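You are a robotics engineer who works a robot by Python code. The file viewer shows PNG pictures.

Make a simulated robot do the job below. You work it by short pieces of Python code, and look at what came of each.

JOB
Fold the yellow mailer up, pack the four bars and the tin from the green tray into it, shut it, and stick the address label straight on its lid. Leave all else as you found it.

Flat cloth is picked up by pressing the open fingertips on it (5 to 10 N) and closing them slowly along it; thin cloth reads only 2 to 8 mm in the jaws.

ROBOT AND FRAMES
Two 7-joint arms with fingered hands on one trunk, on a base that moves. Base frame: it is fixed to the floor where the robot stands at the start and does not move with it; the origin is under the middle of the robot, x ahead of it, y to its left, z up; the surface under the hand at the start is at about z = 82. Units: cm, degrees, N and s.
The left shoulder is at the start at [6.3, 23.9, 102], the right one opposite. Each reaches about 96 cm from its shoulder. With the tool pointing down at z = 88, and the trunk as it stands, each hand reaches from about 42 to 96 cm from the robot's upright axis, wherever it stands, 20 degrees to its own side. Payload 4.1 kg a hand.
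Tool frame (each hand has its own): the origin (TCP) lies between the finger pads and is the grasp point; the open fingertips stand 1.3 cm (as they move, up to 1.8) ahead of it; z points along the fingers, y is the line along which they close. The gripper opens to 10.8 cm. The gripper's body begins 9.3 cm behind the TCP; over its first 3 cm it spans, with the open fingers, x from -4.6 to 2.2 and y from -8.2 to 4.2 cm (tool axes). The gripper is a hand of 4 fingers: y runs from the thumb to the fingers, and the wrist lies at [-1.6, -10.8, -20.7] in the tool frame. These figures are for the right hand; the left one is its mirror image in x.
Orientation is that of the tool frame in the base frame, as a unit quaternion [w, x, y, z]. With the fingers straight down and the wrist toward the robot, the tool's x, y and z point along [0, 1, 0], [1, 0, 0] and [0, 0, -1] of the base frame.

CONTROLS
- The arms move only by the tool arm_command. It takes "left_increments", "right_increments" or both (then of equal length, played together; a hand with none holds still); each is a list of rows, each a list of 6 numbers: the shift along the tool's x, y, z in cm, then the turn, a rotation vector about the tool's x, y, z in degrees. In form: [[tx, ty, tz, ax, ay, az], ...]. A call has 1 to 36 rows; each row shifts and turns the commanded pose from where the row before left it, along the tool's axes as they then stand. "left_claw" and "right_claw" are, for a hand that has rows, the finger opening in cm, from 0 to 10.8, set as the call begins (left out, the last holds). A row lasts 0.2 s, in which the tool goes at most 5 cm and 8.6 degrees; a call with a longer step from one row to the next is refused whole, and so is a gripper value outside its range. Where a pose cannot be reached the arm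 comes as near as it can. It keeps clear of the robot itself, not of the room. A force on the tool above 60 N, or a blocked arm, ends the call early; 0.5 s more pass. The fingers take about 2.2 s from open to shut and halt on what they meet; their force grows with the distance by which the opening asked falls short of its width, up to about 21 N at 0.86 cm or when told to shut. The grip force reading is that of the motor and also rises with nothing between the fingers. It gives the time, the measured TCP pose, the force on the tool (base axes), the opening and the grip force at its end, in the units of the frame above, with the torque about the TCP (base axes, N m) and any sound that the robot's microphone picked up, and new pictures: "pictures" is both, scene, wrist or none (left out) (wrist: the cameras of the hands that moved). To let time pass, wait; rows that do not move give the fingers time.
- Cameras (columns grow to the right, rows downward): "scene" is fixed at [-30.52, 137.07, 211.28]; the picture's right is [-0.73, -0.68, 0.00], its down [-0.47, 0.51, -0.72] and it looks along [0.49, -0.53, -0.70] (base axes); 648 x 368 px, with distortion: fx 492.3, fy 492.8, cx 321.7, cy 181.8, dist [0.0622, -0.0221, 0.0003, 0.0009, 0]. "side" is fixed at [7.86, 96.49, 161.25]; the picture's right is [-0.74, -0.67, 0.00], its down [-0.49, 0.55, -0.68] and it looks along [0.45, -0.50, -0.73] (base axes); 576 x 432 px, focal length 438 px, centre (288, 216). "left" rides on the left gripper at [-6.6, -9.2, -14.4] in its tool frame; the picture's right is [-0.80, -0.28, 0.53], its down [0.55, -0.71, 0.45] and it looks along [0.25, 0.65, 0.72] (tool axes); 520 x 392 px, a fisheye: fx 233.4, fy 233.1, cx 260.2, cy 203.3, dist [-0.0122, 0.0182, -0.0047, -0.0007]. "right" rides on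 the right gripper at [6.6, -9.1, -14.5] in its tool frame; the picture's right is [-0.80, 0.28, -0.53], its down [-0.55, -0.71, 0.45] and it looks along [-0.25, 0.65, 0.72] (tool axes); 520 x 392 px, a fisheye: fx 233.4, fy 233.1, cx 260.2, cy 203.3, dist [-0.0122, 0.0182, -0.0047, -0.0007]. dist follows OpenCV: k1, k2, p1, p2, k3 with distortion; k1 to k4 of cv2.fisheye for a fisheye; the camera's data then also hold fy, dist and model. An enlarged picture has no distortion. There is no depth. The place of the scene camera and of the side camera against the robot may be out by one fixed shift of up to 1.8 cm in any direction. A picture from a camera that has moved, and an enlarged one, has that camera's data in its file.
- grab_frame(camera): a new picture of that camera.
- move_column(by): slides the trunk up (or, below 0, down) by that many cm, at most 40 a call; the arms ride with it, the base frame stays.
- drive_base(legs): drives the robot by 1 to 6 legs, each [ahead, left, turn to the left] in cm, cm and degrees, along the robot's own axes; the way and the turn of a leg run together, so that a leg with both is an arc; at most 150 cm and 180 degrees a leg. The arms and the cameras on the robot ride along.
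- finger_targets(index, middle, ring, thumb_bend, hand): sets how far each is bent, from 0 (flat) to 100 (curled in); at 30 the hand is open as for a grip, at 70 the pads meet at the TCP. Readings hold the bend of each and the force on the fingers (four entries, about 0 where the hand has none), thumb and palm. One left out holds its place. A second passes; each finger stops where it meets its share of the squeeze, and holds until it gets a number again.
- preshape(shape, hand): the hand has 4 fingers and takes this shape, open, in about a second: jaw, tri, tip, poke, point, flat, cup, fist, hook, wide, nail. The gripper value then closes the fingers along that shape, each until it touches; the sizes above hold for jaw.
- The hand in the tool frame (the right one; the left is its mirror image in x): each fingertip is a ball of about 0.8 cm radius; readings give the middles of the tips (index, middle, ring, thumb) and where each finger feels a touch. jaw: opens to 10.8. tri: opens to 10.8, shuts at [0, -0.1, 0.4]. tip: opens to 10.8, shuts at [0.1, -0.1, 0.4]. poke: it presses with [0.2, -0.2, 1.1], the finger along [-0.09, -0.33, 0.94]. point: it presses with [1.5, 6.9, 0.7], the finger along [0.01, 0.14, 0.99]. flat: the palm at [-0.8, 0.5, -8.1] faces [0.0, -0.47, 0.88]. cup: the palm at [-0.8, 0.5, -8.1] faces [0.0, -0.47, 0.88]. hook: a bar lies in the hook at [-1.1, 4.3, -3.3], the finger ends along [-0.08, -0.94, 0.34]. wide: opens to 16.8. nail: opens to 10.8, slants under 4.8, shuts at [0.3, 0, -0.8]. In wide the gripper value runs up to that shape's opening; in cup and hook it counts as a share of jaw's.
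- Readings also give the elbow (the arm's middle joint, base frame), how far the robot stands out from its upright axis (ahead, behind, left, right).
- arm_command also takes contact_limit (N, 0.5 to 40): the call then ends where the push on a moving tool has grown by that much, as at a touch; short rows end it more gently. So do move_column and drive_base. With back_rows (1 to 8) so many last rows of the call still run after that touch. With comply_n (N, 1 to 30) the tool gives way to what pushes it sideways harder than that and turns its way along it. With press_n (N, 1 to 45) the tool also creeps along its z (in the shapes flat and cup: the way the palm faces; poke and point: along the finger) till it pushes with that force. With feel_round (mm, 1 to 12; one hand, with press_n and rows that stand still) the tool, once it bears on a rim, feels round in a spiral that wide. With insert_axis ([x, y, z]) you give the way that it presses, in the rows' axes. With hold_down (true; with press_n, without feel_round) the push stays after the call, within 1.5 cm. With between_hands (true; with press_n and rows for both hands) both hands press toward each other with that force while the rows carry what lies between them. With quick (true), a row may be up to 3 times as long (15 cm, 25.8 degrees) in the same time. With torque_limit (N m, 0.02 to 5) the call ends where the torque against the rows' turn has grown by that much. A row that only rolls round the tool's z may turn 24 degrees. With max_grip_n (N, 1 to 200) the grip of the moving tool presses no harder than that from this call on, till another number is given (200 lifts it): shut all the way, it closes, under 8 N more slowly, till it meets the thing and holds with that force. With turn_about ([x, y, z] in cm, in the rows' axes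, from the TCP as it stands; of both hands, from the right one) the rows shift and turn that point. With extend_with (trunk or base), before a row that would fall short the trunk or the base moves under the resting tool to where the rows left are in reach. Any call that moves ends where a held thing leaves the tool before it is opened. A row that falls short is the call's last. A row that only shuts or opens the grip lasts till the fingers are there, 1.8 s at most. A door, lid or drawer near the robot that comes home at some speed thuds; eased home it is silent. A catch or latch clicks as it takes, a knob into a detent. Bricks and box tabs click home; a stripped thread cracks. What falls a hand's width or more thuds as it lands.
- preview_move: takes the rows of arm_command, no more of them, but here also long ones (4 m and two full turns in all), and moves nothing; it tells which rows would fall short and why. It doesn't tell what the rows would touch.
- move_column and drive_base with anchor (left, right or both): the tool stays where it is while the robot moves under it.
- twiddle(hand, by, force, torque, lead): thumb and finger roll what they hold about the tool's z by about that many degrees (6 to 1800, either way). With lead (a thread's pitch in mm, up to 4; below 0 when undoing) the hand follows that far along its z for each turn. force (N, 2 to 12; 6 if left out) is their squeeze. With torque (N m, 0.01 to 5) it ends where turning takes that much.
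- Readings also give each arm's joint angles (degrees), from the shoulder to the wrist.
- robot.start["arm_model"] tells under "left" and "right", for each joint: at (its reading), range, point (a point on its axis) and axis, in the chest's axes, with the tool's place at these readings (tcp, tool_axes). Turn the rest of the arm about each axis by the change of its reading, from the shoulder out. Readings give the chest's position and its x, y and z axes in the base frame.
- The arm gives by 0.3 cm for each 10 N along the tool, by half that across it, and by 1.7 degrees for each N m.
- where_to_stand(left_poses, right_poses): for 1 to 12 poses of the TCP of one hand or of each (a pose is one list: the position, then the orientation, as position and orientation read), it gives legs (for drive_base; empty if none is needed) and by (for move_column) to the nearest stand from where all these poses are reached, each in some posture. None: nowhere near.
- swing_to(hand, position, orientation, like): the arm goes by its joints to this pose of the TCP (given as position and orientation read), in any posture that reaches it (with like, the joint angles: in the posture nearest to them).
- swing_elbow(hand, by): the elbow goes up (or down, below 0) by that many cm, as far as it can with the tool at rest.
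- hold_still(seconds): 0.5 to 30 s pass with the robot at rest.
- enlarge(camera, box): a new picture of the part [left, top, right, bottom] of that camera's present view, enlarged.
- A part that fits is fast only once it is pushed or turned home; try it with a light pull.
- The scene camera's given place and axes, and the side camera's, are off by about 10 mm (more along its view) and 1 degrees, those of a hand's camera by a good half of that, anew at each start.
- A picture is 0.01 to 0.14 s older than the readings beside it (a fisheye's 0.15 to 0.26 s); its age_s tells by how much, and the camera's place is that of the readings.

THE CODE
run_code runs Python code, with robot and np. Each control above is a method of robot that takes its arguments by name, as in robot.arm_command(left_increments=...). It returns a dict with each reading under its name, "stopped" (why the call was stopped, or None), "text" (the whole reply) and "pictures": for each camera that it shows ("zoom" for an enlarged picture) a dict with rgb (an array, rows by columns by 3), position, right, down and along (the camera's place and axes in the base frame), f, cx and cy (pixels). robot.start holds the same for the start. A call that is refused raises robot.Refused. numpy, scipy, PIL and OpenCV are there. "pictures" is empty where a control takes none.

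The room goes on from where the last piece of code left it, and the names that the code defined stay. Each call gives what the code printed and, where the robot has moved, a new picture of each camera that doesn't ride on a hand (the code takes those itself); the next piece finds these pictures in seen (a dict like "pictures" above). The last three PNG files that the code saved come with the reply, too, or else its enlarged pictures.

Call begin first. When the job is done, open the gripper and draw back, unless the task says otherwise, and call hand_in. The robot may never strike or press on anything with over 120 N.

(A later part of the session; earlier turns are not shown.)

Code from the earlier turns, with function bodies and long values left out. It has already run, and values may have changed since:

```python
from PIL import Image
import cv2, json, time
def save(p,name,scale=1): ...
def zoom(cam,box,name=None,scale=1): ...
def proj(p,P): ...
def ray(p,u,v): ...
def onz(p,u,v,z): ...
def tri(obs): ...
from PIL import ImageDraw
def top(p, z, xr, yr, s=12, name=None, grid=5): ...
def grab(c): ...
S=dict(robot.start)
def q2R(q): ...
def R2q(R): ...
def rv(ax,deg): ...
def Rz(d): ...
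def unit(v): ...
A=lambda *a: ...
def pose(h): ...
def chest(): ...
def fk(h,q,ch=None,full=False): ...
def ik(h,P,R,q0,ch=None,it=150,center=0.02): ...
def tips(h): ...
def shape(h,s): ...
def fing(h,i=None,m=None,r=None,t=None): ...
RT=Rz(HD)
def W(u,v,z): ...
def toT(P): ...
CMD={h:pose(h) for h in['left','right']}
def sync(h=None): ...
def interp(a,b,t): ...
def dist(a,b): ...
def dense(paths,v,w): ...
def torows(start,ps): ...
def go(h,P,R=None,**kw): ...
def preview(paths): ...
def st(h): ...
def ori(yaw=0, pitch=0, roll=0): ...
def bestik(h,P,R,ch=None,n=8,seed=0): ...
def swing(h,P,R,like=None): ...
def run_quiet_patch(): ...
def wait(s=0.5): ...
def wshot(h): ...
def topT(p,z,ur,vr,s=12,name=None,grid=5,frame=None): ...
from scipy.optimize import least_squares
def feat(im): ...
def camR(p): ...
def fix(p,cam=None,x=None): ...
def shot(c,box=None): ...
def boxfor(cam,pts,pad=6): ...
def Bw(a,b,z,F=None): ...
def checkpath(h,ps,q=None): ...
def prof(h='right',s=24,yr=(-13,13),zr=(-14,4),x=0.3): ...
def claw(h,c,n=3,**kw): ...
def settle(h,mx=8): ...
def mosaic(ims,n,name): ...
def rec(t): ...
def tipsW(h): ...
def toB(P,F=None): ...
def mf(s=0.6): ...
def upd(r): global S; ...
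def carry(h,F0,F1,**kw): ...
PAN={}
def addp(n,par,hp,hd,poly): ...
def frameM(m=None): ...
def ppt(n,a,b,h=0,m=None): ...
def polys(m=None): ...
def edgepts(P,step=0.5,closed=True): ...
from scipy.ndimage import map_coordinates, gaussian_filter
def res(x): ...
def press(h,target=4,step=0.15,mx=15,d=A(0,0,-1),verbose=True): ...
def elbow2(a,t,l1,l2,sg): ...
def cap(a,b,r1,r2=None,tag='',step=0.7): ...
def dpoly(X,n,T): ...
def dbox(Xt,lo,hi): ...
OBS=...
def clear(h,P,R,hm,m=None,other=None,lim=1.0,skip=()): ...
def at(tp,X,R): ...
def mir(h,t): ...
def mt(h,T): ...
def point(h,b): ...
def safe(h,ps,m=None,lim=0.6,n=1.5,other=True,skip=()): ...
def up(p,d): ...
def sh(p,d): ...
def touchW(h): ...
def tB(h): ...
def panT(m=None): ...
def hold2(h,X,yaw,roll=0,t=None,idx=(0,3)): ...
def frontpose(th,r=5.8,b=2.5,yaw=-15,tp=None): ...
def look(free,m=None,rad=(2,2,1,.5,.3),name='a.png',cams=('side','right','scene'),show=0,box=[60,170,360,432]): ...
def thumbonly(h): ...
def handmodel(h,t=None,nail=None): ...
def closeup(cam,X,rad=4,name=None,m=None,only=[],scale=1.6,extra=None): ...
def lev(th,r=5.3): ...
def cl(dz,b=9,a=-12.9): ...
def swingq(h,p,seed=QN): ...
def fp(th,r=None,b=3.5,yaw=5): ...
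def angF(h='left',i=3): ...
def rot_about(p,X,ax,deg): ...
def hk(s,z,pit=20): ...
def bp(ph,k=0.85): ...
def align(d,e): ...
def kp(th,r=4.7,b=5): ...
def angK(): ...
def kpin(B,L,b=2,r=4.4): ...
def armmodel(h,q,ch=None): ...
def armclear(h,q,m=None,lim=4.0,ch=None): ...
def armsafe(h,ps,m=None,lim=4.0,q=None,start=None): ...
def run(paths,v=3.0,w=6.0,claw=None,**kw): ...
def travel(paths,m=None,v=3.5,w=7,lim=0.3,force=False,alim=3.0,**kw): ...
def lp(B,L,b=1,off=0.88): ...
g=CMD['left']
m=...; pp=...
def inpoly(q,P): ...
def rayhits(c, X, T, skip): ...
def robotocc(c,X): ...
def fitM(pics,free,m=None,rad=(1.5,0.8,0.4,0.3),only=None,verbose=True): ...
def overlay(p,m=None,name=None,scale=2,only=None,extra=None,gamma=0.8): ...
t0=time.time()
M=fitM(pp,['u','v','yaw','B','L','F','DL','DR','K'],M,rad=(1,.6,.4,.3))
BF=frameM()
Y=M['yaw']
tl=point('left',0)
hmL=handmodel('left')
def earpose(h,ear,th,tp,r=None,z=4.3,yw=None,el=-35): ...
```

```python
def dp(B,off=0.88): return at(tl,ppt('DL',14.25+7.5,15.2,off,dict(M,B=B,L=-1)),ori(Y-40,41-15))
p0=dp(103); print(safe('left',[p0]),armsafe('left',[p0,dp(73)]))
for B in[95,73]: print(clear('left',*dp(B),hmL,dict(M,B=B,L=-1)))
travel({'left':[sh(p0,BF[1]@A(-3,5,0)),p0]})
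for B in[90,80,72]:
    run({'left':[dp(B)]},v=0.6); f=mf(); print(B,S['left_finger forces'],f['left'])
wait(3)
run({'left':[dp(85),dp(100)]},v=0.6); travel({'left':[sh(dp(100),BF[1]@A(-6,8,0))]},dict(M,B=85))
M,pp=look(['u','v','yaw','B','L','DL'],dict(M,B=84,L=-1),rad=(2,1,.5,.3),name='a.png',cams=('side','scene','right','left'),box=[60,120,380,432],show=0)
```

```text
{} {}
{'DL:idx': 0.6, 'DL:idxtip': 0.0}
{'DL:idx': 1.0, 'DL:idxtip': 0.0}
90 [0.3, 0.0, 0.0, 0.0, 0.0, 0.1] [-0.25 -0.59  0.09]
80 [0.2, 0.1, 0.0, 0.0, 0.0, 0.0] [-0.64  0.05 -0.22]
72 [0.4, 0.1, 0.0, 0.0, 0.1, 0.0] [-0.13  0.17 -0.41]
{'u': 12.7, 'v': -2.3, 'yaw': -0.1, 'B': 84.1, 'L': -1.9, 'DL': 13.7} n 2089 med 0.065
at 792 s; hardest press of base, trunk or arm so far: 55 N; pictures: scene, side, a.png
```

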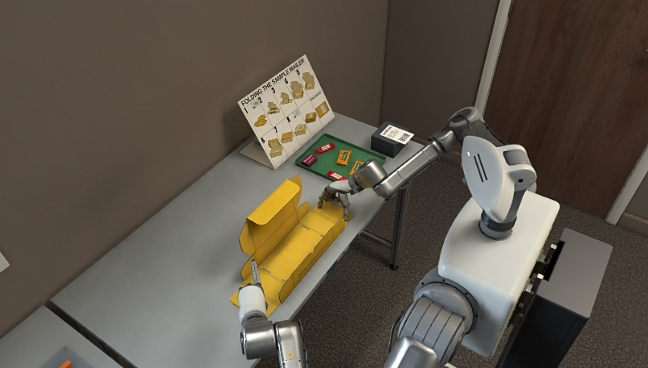

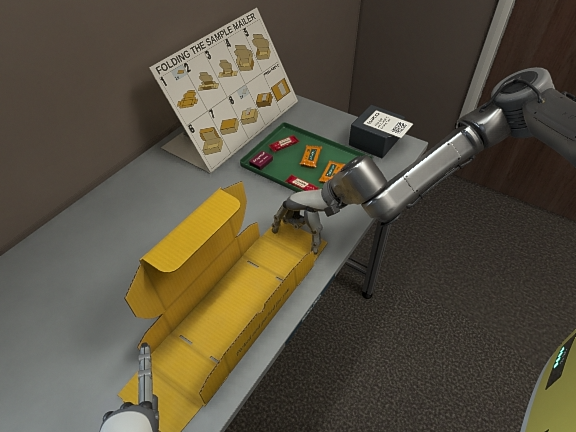

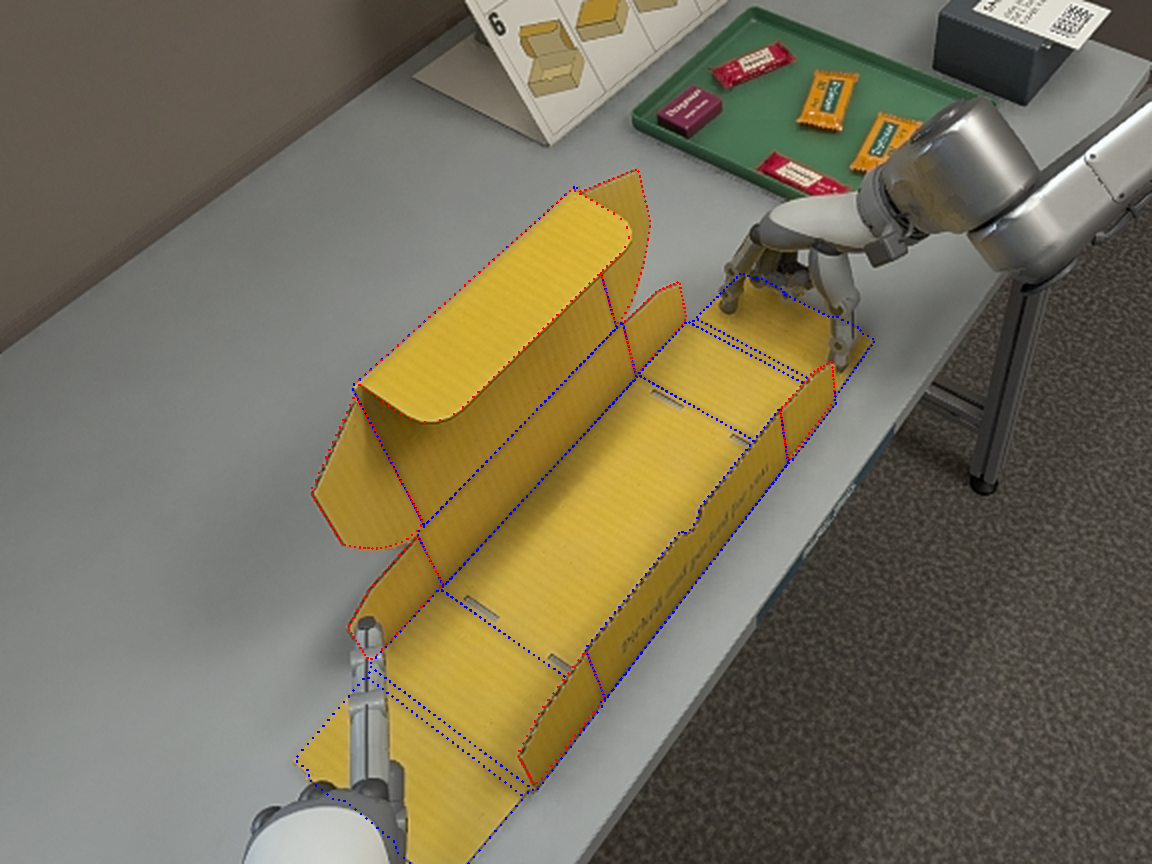

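```python
BF=frameM(); Y=M['yaw']
CAM=('side','scene','right','left'); SB=[60,120,380,432]
def earpose(h,ear,th,tp,r=None,z=4.3,yw=None,el=-35):
    s=1 if ear[2]=='L' else -1; fr=ear[1]=='F'; r=np.interp(th,[0,60],[5.6,5.3]) if r is None else r
    mm=dict(M,**{ear:th}); w='F' if fr else 'B'
    mm[w]=float(np.interp(th,[0,15,45,90,130],[M[w],M[w]+5,min(M[w]+5,93.5),min(M[w]+2,92.5),min(M[w],90)]))
    X=ppt(ear,(7.45+z)*(-1 if fr else 1),(11.25+r)*s,-0.88,mm)
    yw=(np.interp(th,[0,70],[90,85]) if fr else np.interp(th,[0,70],[85,62])) if yw is None else yw
    return at(tp,X,ori(Y-s*yw,el+41)),mm
def foldear(h,ear,thmax=128,hold=2,th0=0,name='a.png',cam=None):
    global M
    s=1 if ear[2]=='L' else -1; tp=tips(h)[0].copy(); cam=cam or h
    p0=earpose(h,ear,th0-14,tp)[0]
    if th0<20:
        pre=sh(p0,BF[1]@A(0,5*s,0)); travel({h:[up(pre,5),pre]}); travel({h:[p0]},v=1.5,lim=0.1)
    else: travel({h:[p0]},v=1.5,lim=0.1)
    for th in [t for t in(15,35,60,85,105) if th0<t<thmax-8]+[thmax]:
        r=run({h:[earpose(h,ear,th-8,tp)[0],earpose(h,ear,th,tp)[0]]},v=0.9,w=4); print(th,S[h+'_finger forces'],tB(h)[:1])
        if S[h+'_finger forces'][0]>5: break
    wait(hold); w='F' if ear[1]=='F' else 'B'
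    m,pp=look([ear,w],earpose(h,ear,th,tp)[1],rad=(1,.6,.3),name=name,cams=CAM,box=SB,show=CAM.index(cam))
    run({h:[earpose(h,ear,t,tp)[0] for t in(th-15,th-30,th-45,70)]},v=0.9,w=4); print(S[h+'_finger forces']); wait(2)
    M,pp=look([ear,w,'u','v','yaw'],dict(m,**{ear:m[ear]-36}),rad=(1.5,1,.6,.3),name='b.png',cams=CAM,box=SB,show=CAM.index(cam)); overlay(pp[0],M,'c.png')
foldear('left','EFL')
```

```text
15 [1.3, 0.1, 0.0, 0.0, 0.0, 0.0] [[-5.38, 17.07, 85.75]]
35 [2.1, 0.0, 0.0, 0.0, 0.0, 0.0] [[-4.25, 16.27, 85.32]]
60 [2.1, 0.1, 0.0, 0.0, 0.0, 0.1] [[-2.47, 14.39, 85.18]]
85 [2.1, 0.1, 0.0, 0.1, 0.1, 0.1] [[-1.57, 12.38, 85.3]]
105 [7.0, 0.1, 0.1, 0.0, 0.0, 0.1] [[-1.46, 11.23, 85.31]]
{'EFL': 100.5, 'F': 103.4} n 300 med 0.268
[0.1, 0.1, 0.0, 0.0, 0.0, 0.0]
{'EFL': 296.0, 'F': 98.8, 'u': 16.0, 'v': -3.5, 'yaw': -9.3} n 1788 med 0.081
at 808 s; hardest press of base, trunk or arm so far: 55 N; pictures: scene, side, a.png, b.png, c.png
```

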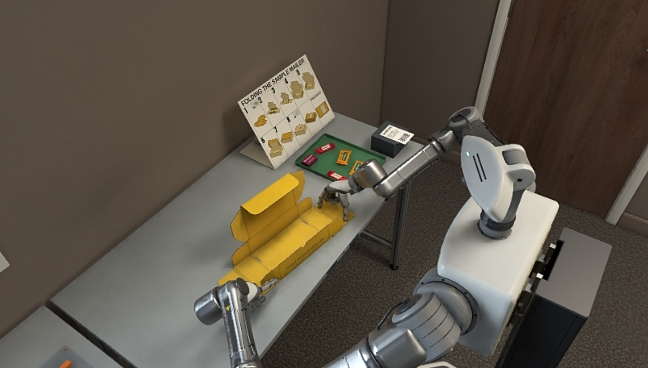

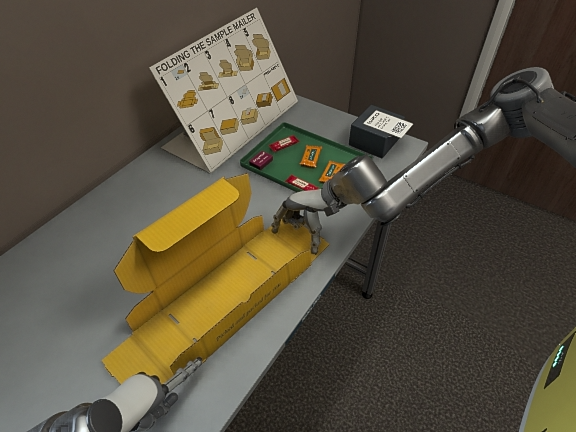

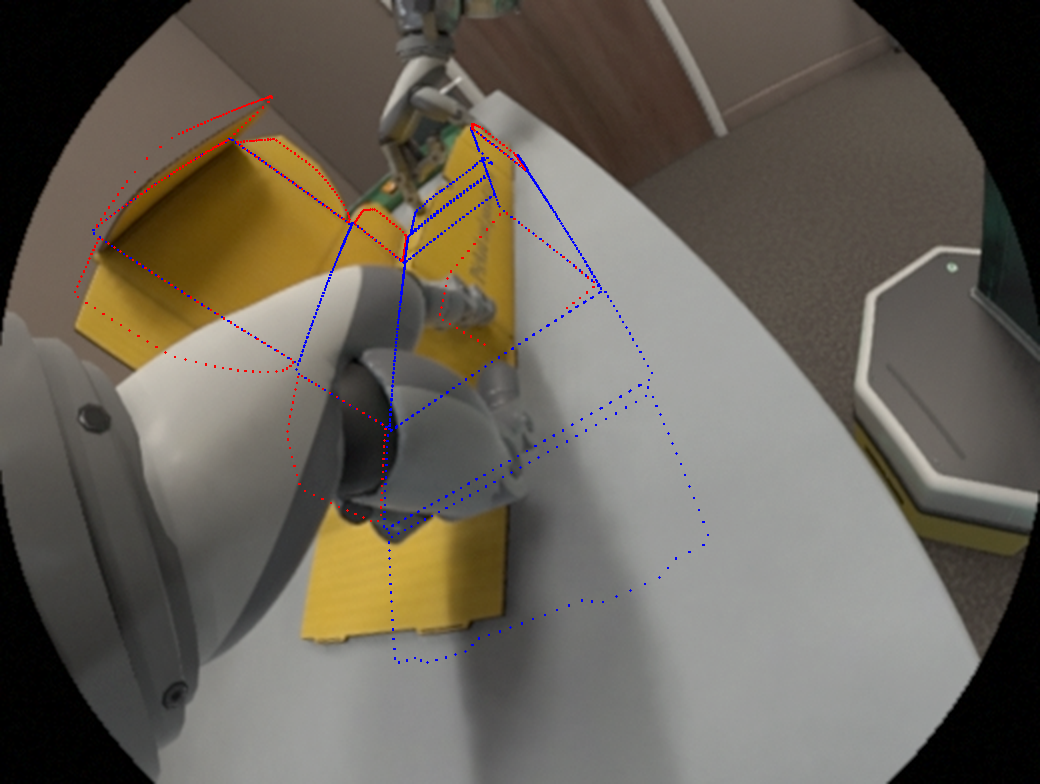

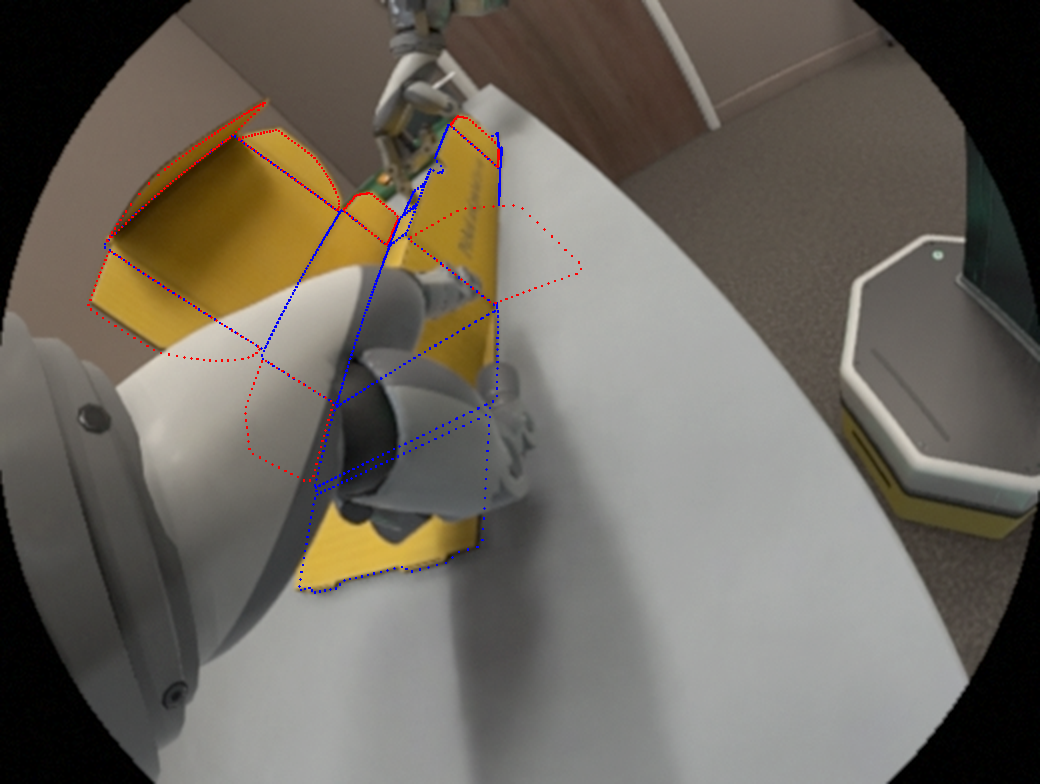

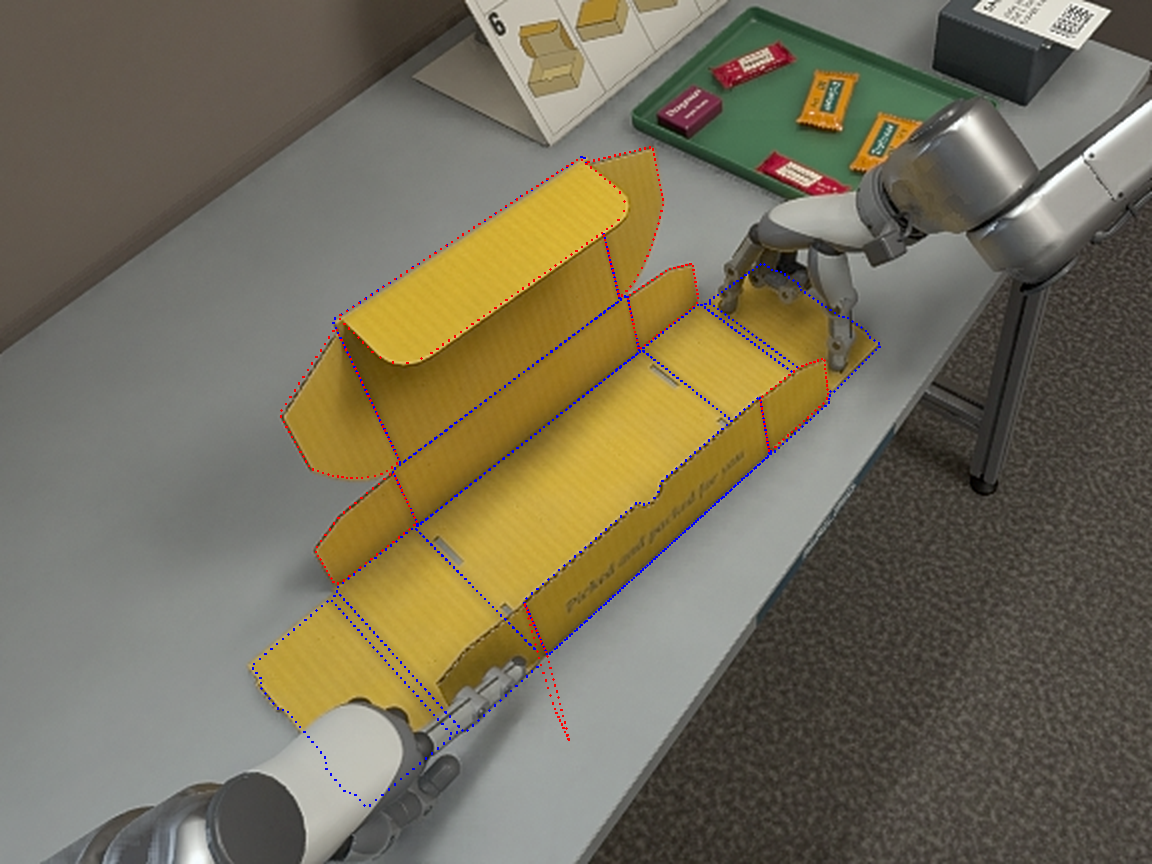

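```python
M['EFL']=12
go('left',CMD['left'][0]+RT@A(-2,5,1),v=1.5)
go('right',CMD['right'][0]+A(0,0,3),v=1); go('right',CMD['right'][0]+RT@A(0,-1,9))
claw('right',10.8); settle('right')
M,pp=look(['EFL','F','B','u','v','yaw'],M,rad=(1,.6,.3),name='a.png',cams=CAM,box=SB); BF=frameM(); Y=M['yaw']
def holdbase(h,a,b,force=18,roll=-8,yaw=90,high=10):
    s=1 if h=='right' else -1
    hp=hold2(h,Bw(a,b,83.1),Y+s*yaw,roll*0)
    Rr=rv(BF[1][:,1],roll); X=Bw(a,b,83.1); hp=(X+Rr@(hp[0]-X),Rr@hp[1])
    travel({h:[sh(up(hp,high),BF[1]@A(-2.5,0,0)),up(hp,4),up(hp,0.8)]}); run({h:[hp]},v=0.5); press(h,force,0.2)
    return hp
hp=holdbase('right',-1.2,-2.5); print(tB('right'))
hmR=handmodel('right')
for ear in['EFL','EBL']:
  for th in[90,130]:
    (P,R),mm=earpose('left',ear,th,tl); print(ear,th,clear('left',P,R,hmL,mm,(pose('right'),hmR),1.2),clear('right',*pose('right'),hmR,mm,None,1.2,skip=('table','base')))
```

```text
{'EFL': 6.8, 'F': 98.2, 'B': 84.7, 'u': 16.1, 'v': -3.5, 'yaw': -9.3} n 2176 med 0.055
press right [14.15 -5.73 82.11] [10.1, 0.0, 0.1, 0.0, 9.9, 0.0] [-0.6, -0.8, 19.1]
[[-1.32, 4.37, 82.45], None, None, [-1.38, -8.98, 82.32]]
EFL 90 {'EFL:idx': 0.6, 'EFL:idxtip': 0.0} {}
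EFL 130 {'EFL:idx': 0.4, 'EFL:idxtip': 0.0} {}
EBL 90 {'EBL:idx': 0.5, 'EBL:idxtip': 0.0} {}
EBL 130 {'EBL:idx': 0.7, 'EBL:idxtip': 0.0} {}
at 829 s; hardest press of base, trunk or arm so far: 55 N; pictures: scene, side, a.png
```

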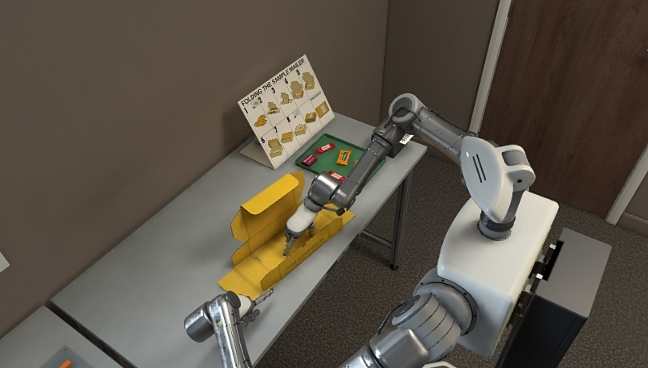

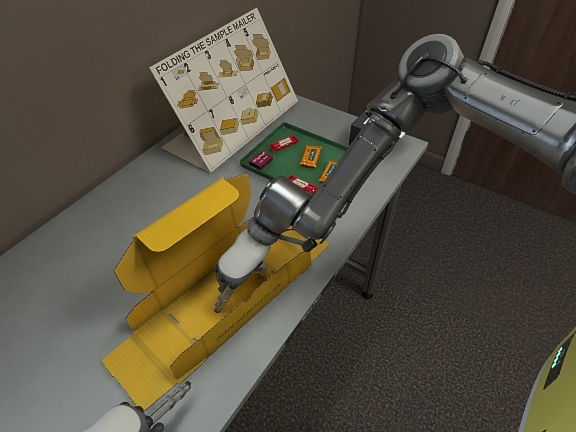

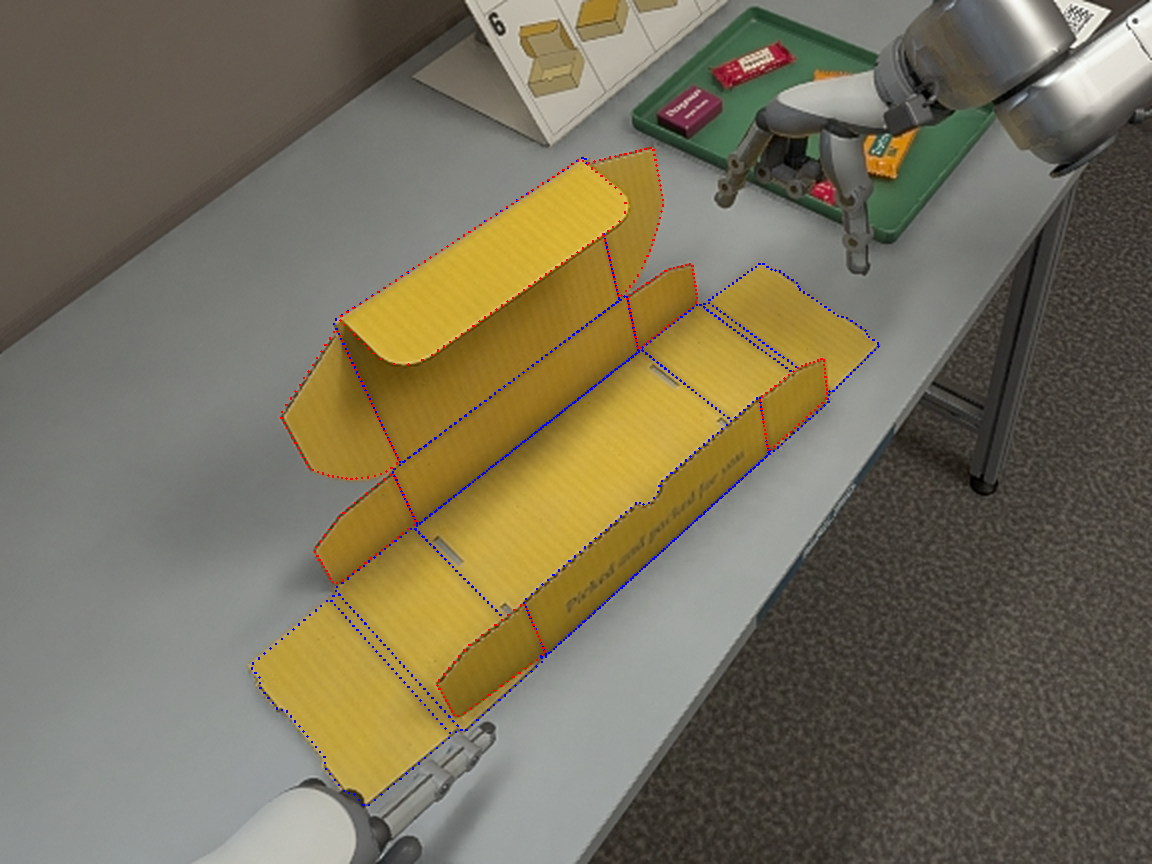

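```python
def earpose(h,ear,th,tp,r=None,z=2.5,yw=None,el=-45):
    s=1 if ear[2]=='L' else -1; fr=ear[1]=='F'; r=np.interp(th,[0,60],[5.7,5.2]) if r is None else r
    mm=dict(M,**{ear:th}); w='F' if fr else 'B'
    mm[w]=float(np.interp(th,[0,15,45,90,130],[M[w],M[w]+3,min(M[w]+4,93.5),min(M[w]+2,92.5),min(M[w],91)]))
    X=ppt(ear,(7.45+z)*(-1 if fr else 1),(11.25+r)*s,-0.88,mm)
    yw=(np.interp(th,[0,70],[80,85]) if fr else np.interp(th,[0,70],[88,62])) if yw is None else yw
    return at(tp,X,ori(Y-s*yw,el+41)),mm
def earcheck(h,ear,ths=(0,30,60,90,110,130)):
    o='left' if h=='right' else 'right'
    for th in ths:
        (P,R),mm=earpose(h,ear,th,tips(h)[0]); print(ear,th,clear(h,P,R,handmodel(h),mm,(pose(o),handmodel(o)),0.8))
M,pp=look(['u','v','yaw'],M,rad=(.6,.3),name=None,cams=CAM,box=SB); BF=frameM(); Y=M['yaw']
earcheck('left','EFL')
def earstep(h,ear,ths,tp):
    for th in ths:
        r=run({h:[earpose(h,ear,th-6,tp)[0],earpose(h,ear,th,tp)[0]]},v=0.7,w=4); print(th,S[h+'_finger forces'],tB(h)[:1],np.round(toB(tipsW(h)[0],frameM()),1))
        if S[h+'_finger forces'][0]>4.5: break
    return th
tl=tips('left')[0].copy()
p0=earpose('left','EFL',-8,tl)[0]; pre=sh(p0,BF[1]@A(-1,4,0))
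travel({'left':[up(pre,3),pre]}); travel({'left':[p0]},v=1.5,lim=0.1)
th=earstep('left','EFL',[18,30,45,60],tl)
m,pp=look(['EFL','F','u','v','yaw'],earpose('left','EFL',th-8,tl)[1],rad=(1,.6,.3),name='a.png',cams=CAM,box=SB)
```

```text
{'u': 16.1, 'v': -3.5, 'yaw': -9.4} n 1631 med 0.046
EFL 0 {'EFL:idx': 0.3, 'EFL:idxtip': 0.0}
EFL 30 {'EFL:idx': 0.7, 'EFL:idxtip': 0.0}
EFL 60 {'EFL:idxtip': 0.0}
EFL 90 {'EFL:idxtip': 0.0}
EFL 110 {'EFL:idxtip': 0.0}
EFL 130 {'EFL:idx': 0.7, 'EFL:idxtip': 0.0}
18 [1.3, 0.0, 0.1, 0.0, 0.0, 0.1] [[-5.85, 15.97, 84.63]] [-6.3 16.6 84.5]
30 [5.6, 0.0, 0.0, 0.0, 0.1, 0.1] [[-5.81, 15.71, 84.34]] [-6.2 16.5 84.2]
{'EFL': 17.8, 'F': 97.5, 'u': 16.1, 'v': -3.6, 'yaw': -9.6} n 1696 med 0.044
at 838 s; hardest press of base, trunk or arm so far: 55 N; pictures: scene, side, a.png
```

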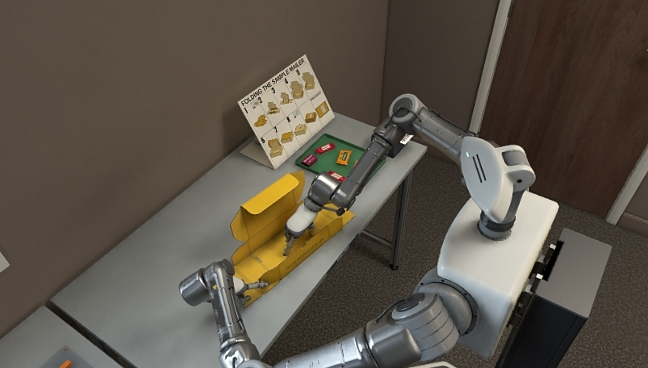

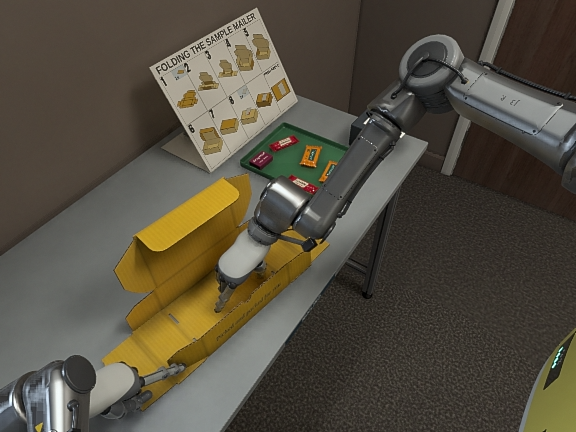

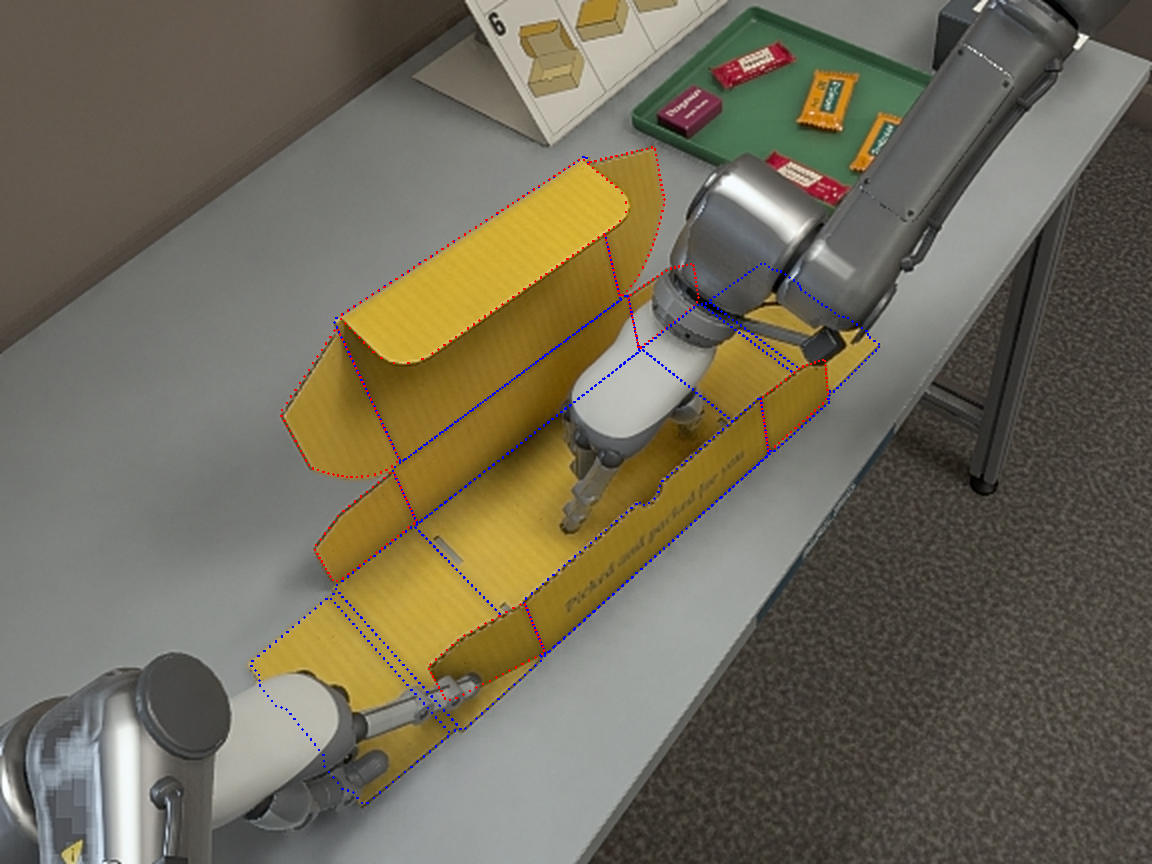

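```python
run({'left':[earpose('left','EFL',t,tl)[0] for t in(15,0,-10)]},v=0.7); 
M.update(u=m['u'],v=m['v'],yaw=m['yaw'],EFL=10); BF=frameM(); Y=M['yaw']
def fb(F): return at(tl,ppt('F',-7.45-5.0,9.3,0.88,dict(M,F=F)),ori(Y-90,41-66))
for F in[108,98,76]: print(F,clear('left',*fb(F),hmL,dict(M,F=min(F,98)),(pose('right'),hmR),1.0))
g=CMD['left']; travel({'left':[up(g,8),up(fb(110),6)]},lim=0.2); travel({'left':[fb(110)]},v=1.5)
for F in[98,88,80,75]:
    run({'left':[fb(F)]},v=0.6); print(F,S['left_finger forces'])
wait(2); run({'left':[fb(90),fb(104)]},v=0.6); travel({'left':[up(fb(104),6),sh(up(fb(104),6),BF[1]@A(-4,8,0))]},dict(M,F=88))
M,pp=look(['EFL','F','u','v','yaw'],dict(M,F=86),rad=(1,.6,.3),name='a.png',cams=CAM,box=SB); BF=frameM(); Y=M['yaw']
```

```text
108 {'EFL:thbtip': 0.6, 'EFL:idx': 0.2, 'EFL:idxtip': 0.4}
98 {'EFL:thbtip': 0.7, 'EFL:idx': -0.6, 'EFL:idxtip': -0.4}
76 {'EFL:thbtip': 0.8, 'EFL:idx': -0.3, 'EFL:idxtip': -0.7}
98 [0.1, 0.1, 0.0, 0.1, 0.1, 0.0]
88 [0.3, 0.1, 0.0, 0.1, 0.0, 0.1]
80 [1.1, 0.0, 0.0, 0.1, 0.0, 0.0]
75 [0.8, 0.1, 0.0, 0.0, 0.0, 0.1]
{'EFL': 6.4, 'F': 86.5, 'u': 16.1, 'v': -3.6, 'yaw': -9.5} n 1578 med 0.039
at 855 s; hardest press of base, trunk or arm so far: 55 N; pictures: scene, side, a.png
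```

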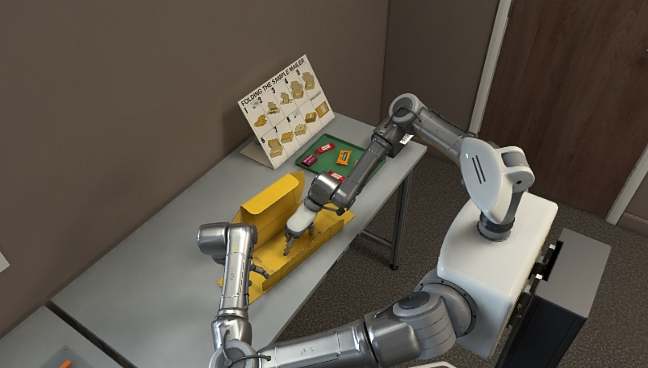

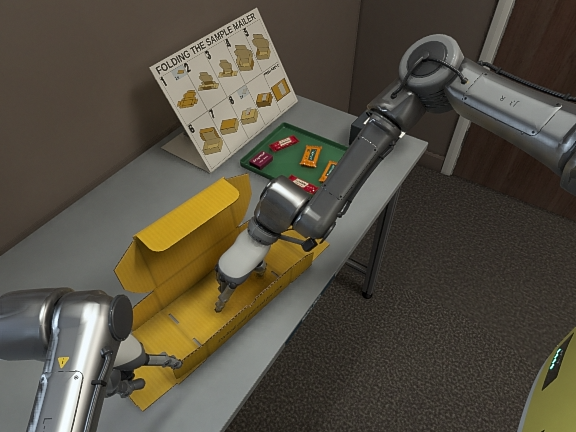

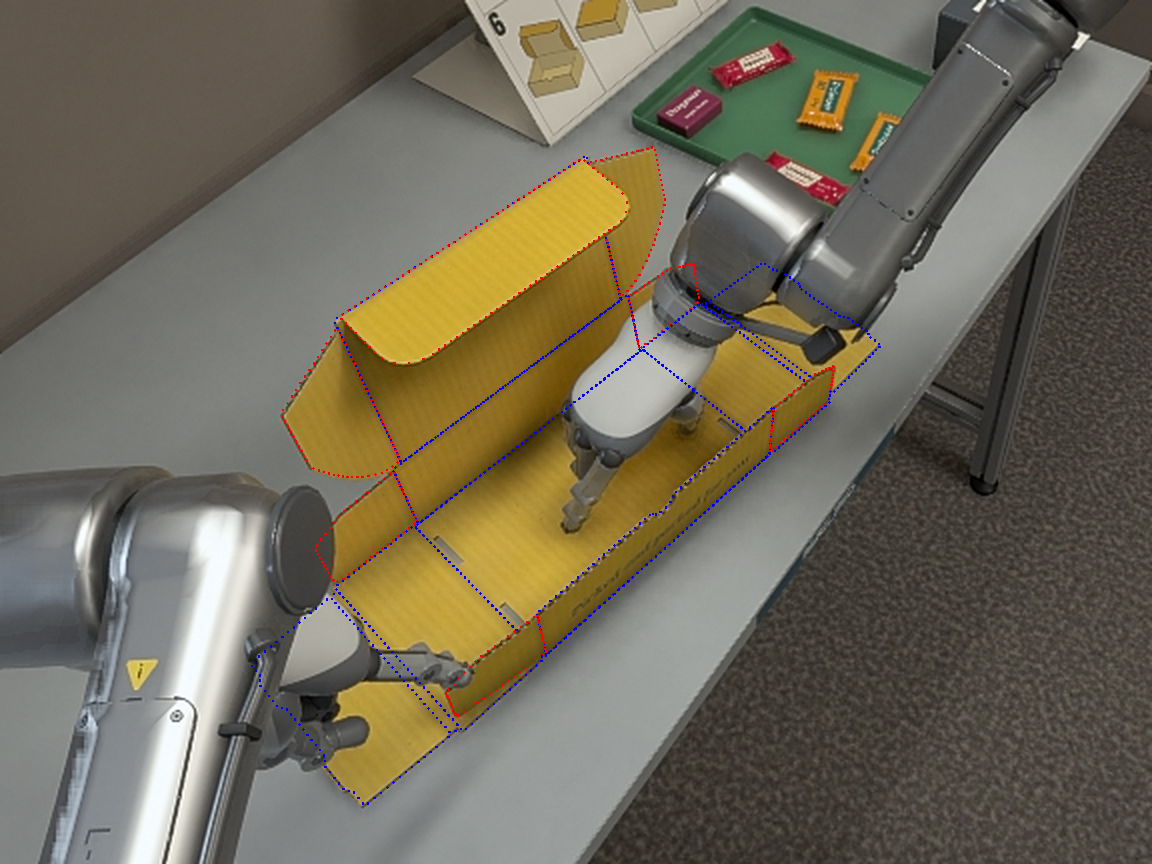

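```python
print({k:(v[0],v[1],v[2]) for k,v in PAN.items()}); print(OBS); print(CAM,SB)
m_,pics=look(['u','v','yaw','F','B','L'],name='a.png')
p=shot('scene'); Image.fromarray(np.asarray(p['rgb']).astype('uint8')).resize((1296,736)).save('b.png')
p=shot('left'); overlay(p,m_,'c.png',2)
```

```text
{'base': (None, array([0., 0., 0.]), array([1., 0., 0.])), 'F': ('base', array([-7.45,  0.  ,  0.  ]), array([0., 1., 0.])), 'B': ('base', array([7.45, 0.  , 0.  ]), array([ 0., -1.,  0.])), 'L': ('B', array([14.25,  0.  ,  0.  ]), array([ 0., -1.,  0.])), 'K': ('L', array([28.75,  0.  ,  0.  ]), array([ 0., -1.,  0.])), 'EFL': ('F', array([ 0.  , 11.25,  0.  ]), array([1., 0., 0.])), 'EBL': ('B', array([ 0.  , 11.25,  0.  ]), array([1., 0., 0.])), 'SL': ('base', array([ 0.  , 11.55,  0.  ]), array([1., 0., 0.])), 'TL': ('SL', array([ 0.  , 18.45,  0.  ]), array([1., 0., 0.])), 'IL': ('TL', array([ 0. , 19.1,  0. ]), array([1., 0., 0.])), 'DL': ('L', array([ 0. , 10.5,  0. ]), array([1., 0., 0.])), 'EFR': ('F', array([  0.  , -11.25,   0.  ]), array([-1.,  0.,  0.])), 'EBR': ('B', array([  0.  , -11.25,   0.  ]), array([-1.,  0.,  0.])), 'SR': ('base', array([  0.  , -11.55,   0.  ]), array([-1.,  0.,  0.])), 'TR': ('SR', array([  0.  , -18.45,   0.  ]), array([-1.,  0.,  0.])), 'IR': ('TR', array([  0. , -19.1,   0. ]), array([-1.,  0.,  0.])), 'DR': ('L', array([  0. , -10.5,   0. ]), array([-1.,  0.,  0.]))}
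{'table': ((0.2, -78, 70), (64, 130, 82.05)), 'tray': ((9.5, -61, 80), (40.5, -37.5, 84.3)), 'board': ((43, -78, 80), (64, -31, 113)), 'printer': ((14, -82, 80), (31, -63, 92)), 'wall': ((62, -200, 0), (90, 200, 300))}
('side', 'scene', 'right', 'left') [60, 120, 380, 432]
{'u': 16.1, 'v': -3.6, 'yaw': -9.5, 'F': 86.6, 'B': 85.1, 'L': -2.4} n 1257 med 0.026
at 860 s; hardest press of base, trunk or arm so far: 55 N; pictures: a.png, b.png, c.png
```

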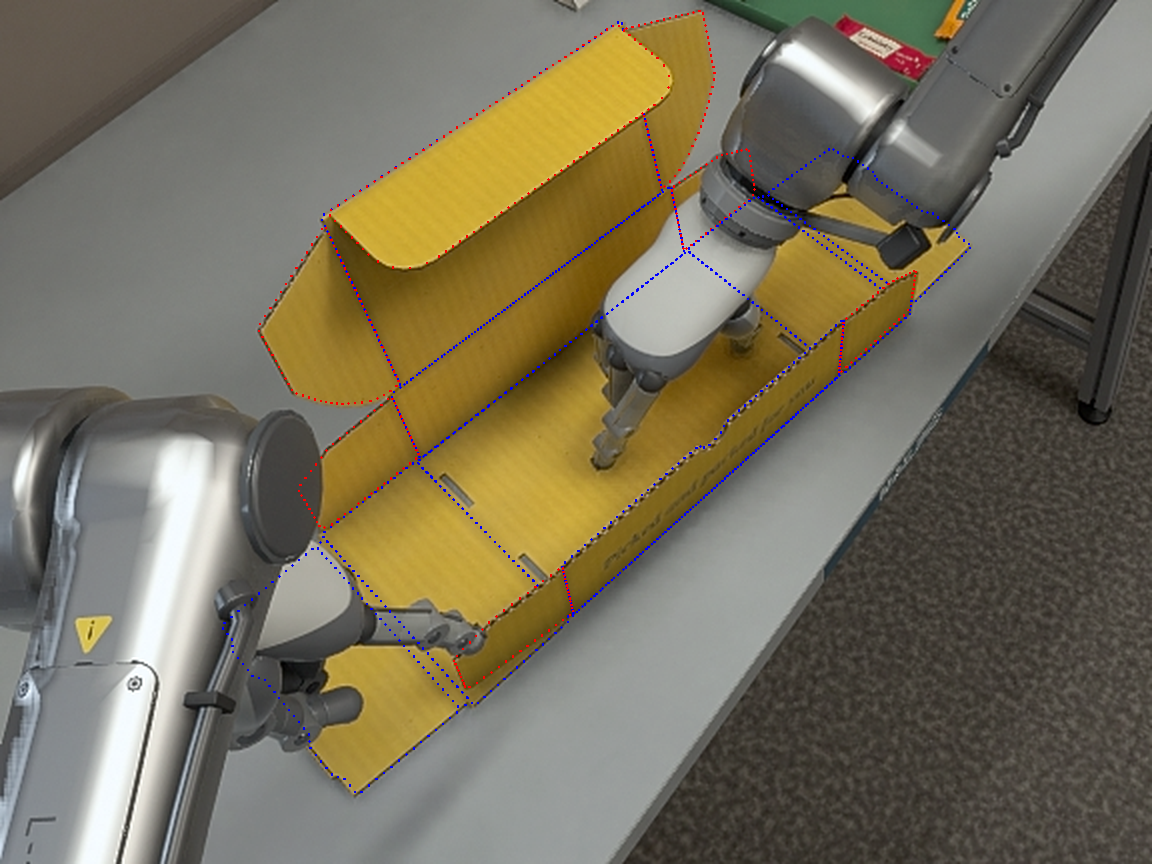

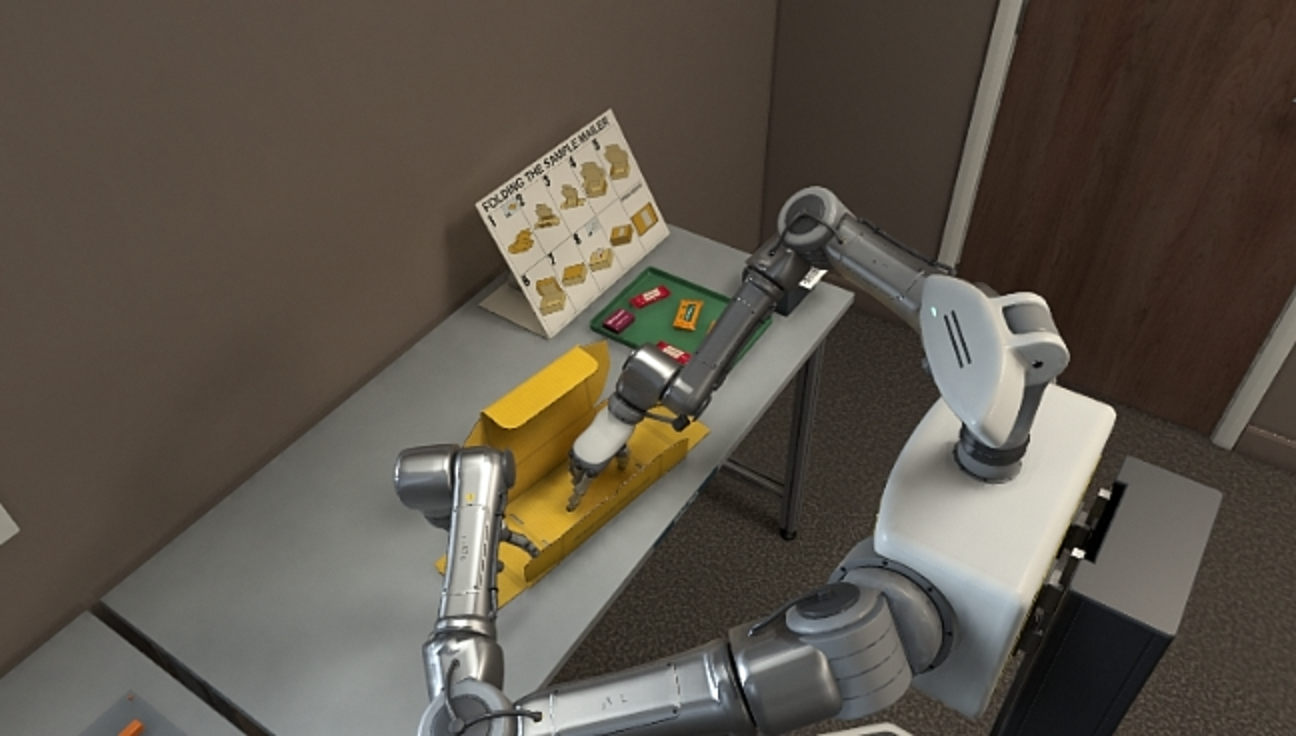

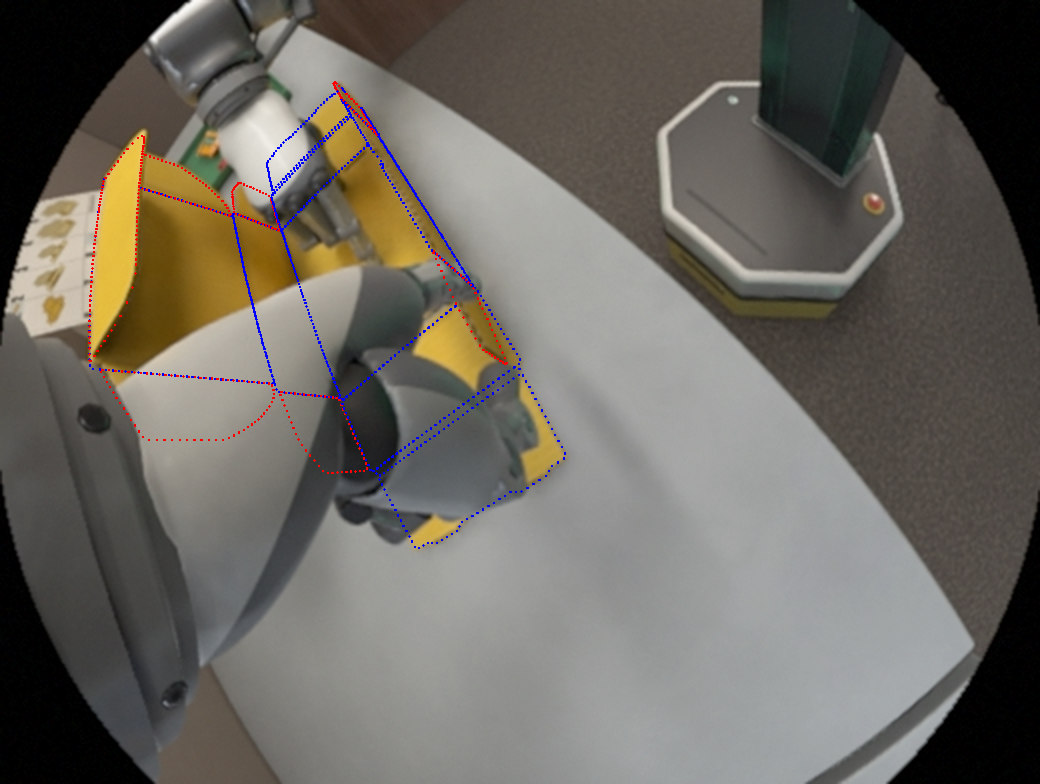

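```python
M.update(m_); BF=frameM(); Y=M['yaw']
tl=tips('left')[0]
earcheck('left','EFL')
p0,mm=earpose('left','EFL',-8,tl)
print(toB(p0[0]+p0[1]@tl), toB(tipsW('left')[0]))
ps=[earpose('left','EFL',t,tl)[0] for t in (0,30,60,90,110,130)]
for x in checkpath('left',ps): print(x)
```

```text
EFL 0 {'EFL:idx': 0.1, 'EFL:idxtip': 0.0}
EFL 30 {'EFL:idx': 0.6, 'EFL:idxtip': 0.0}
EFL 60 {'EFL:idxtip': 0.0}
EFL 90 {'EFL:idxtip': 0.0}
EFL 110 {'EFL:idxtip': 0.0}
EFL 130 {'EFL:idx': 0.8, 'EFL:idxtip': 0.0}
[-9.262085   16.77205566 84.52533906] [-9.40783194 17.83683494 92.26926307]
([41, 52, -46, 94, 91, -69, -53], np.float64(0.0), np.float64(0.0), 46, [-17.0, 50.0, 108.0])
([46, 48, -48, 85, 93, -71, -58], np.float64(0.0), np.float64(0.0), 44, [-14.0, 47.0, 109.0])
([50, 44, -50, 79, 94, -72, -61], np.float64(0.0), np.float64(0.0), 43, [-12.0, 44.0, 109.0])
([52, 41, -51, 77, 94, -71, -60], np.float64(0.0), np.float64(0.0), 44, [-11.0, 43.0, 109.0])
([53, 41, -52, 79, 93, -70, -58], np.float64(0.0), np.float64(0.0), 45, [-10.0, 42.0, 109.0])
([52, 41, -53, 82, 92, -69, -55], np.float64(0.0), np.float64(0.0), 46, [-11.0, 42.0, 109.0])
at 860 s; hardest press of base, trunk or arm so far: 55 N; pictures: none, as the robot has not moved
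```

```python
p0,mm=earpose('left','EFL',-10,tl)
travel({'left':[up(p0,6),p0]},v=2,lim=0.0)
th=earstep('left','EFL',[5,15,25,35,45,60],tl)
m2,pics=look(['F','EFL'],dict(M,EFL=th-10,F=90),name='a.png')
st('left'); st('right')
```

```text
5 [0.0, 0.0, 0.0, 0.0, 0.0, 0.0] [] [-7.9 16.9 84.6]
15 [0.5, 0.0, 0.0, 0.1, 0.0, 0.0] [[-6.35, 16.75, 84.8]] [-7.  16.9 84.8]
25 [0.8, 0.1, 0.0, 0.1, 0.0, 0.0] [[-5.67, 16.2, 84.27]] [-6.3 17.  84.5]
35 [1.3, 0.0, 0.0, 0.1, 0.0, 0.0] [[-4.7, 15.86, 84.17]] [-5.2 16.7 84.5]
45 [0.7, 0.0, 0.1, 0.0, 0.0, 0.0] [[-3.79, 14.99, 84.48]] [-4.3 15.9 84.6]
60 [1.1, 0.0, 0.1, 0.0, 0.0, 0.0] [[-2.95, 14.51, 83.95]] [-3.5 15.2 84.2]
{'F': 94.0, 'EFL': 56.8} n 1405 med 0.032
left uvz [17.05 21.93 82.77] err [-0.08  0.    0.04] F [-1.   0.6  0.8] ff [1.1, 0.0, 0.1, 0.0, 0.0, 0.0] q [48, 43, -46, 80, 91, -74, -61]
right uvz [14.16 -5.46 83.26] err [0.01 0.27 1.15] F [ 0.1  1.  19.8] ff [10.8, 0.1, 0.1, 0.0, 9.5, 0.1] q [80, 45, -110, 101, 55, -13, 17]
at 871 s; hardest press of base, trunk or arm so far: 55 N; pictures: scene, side, a.png
```

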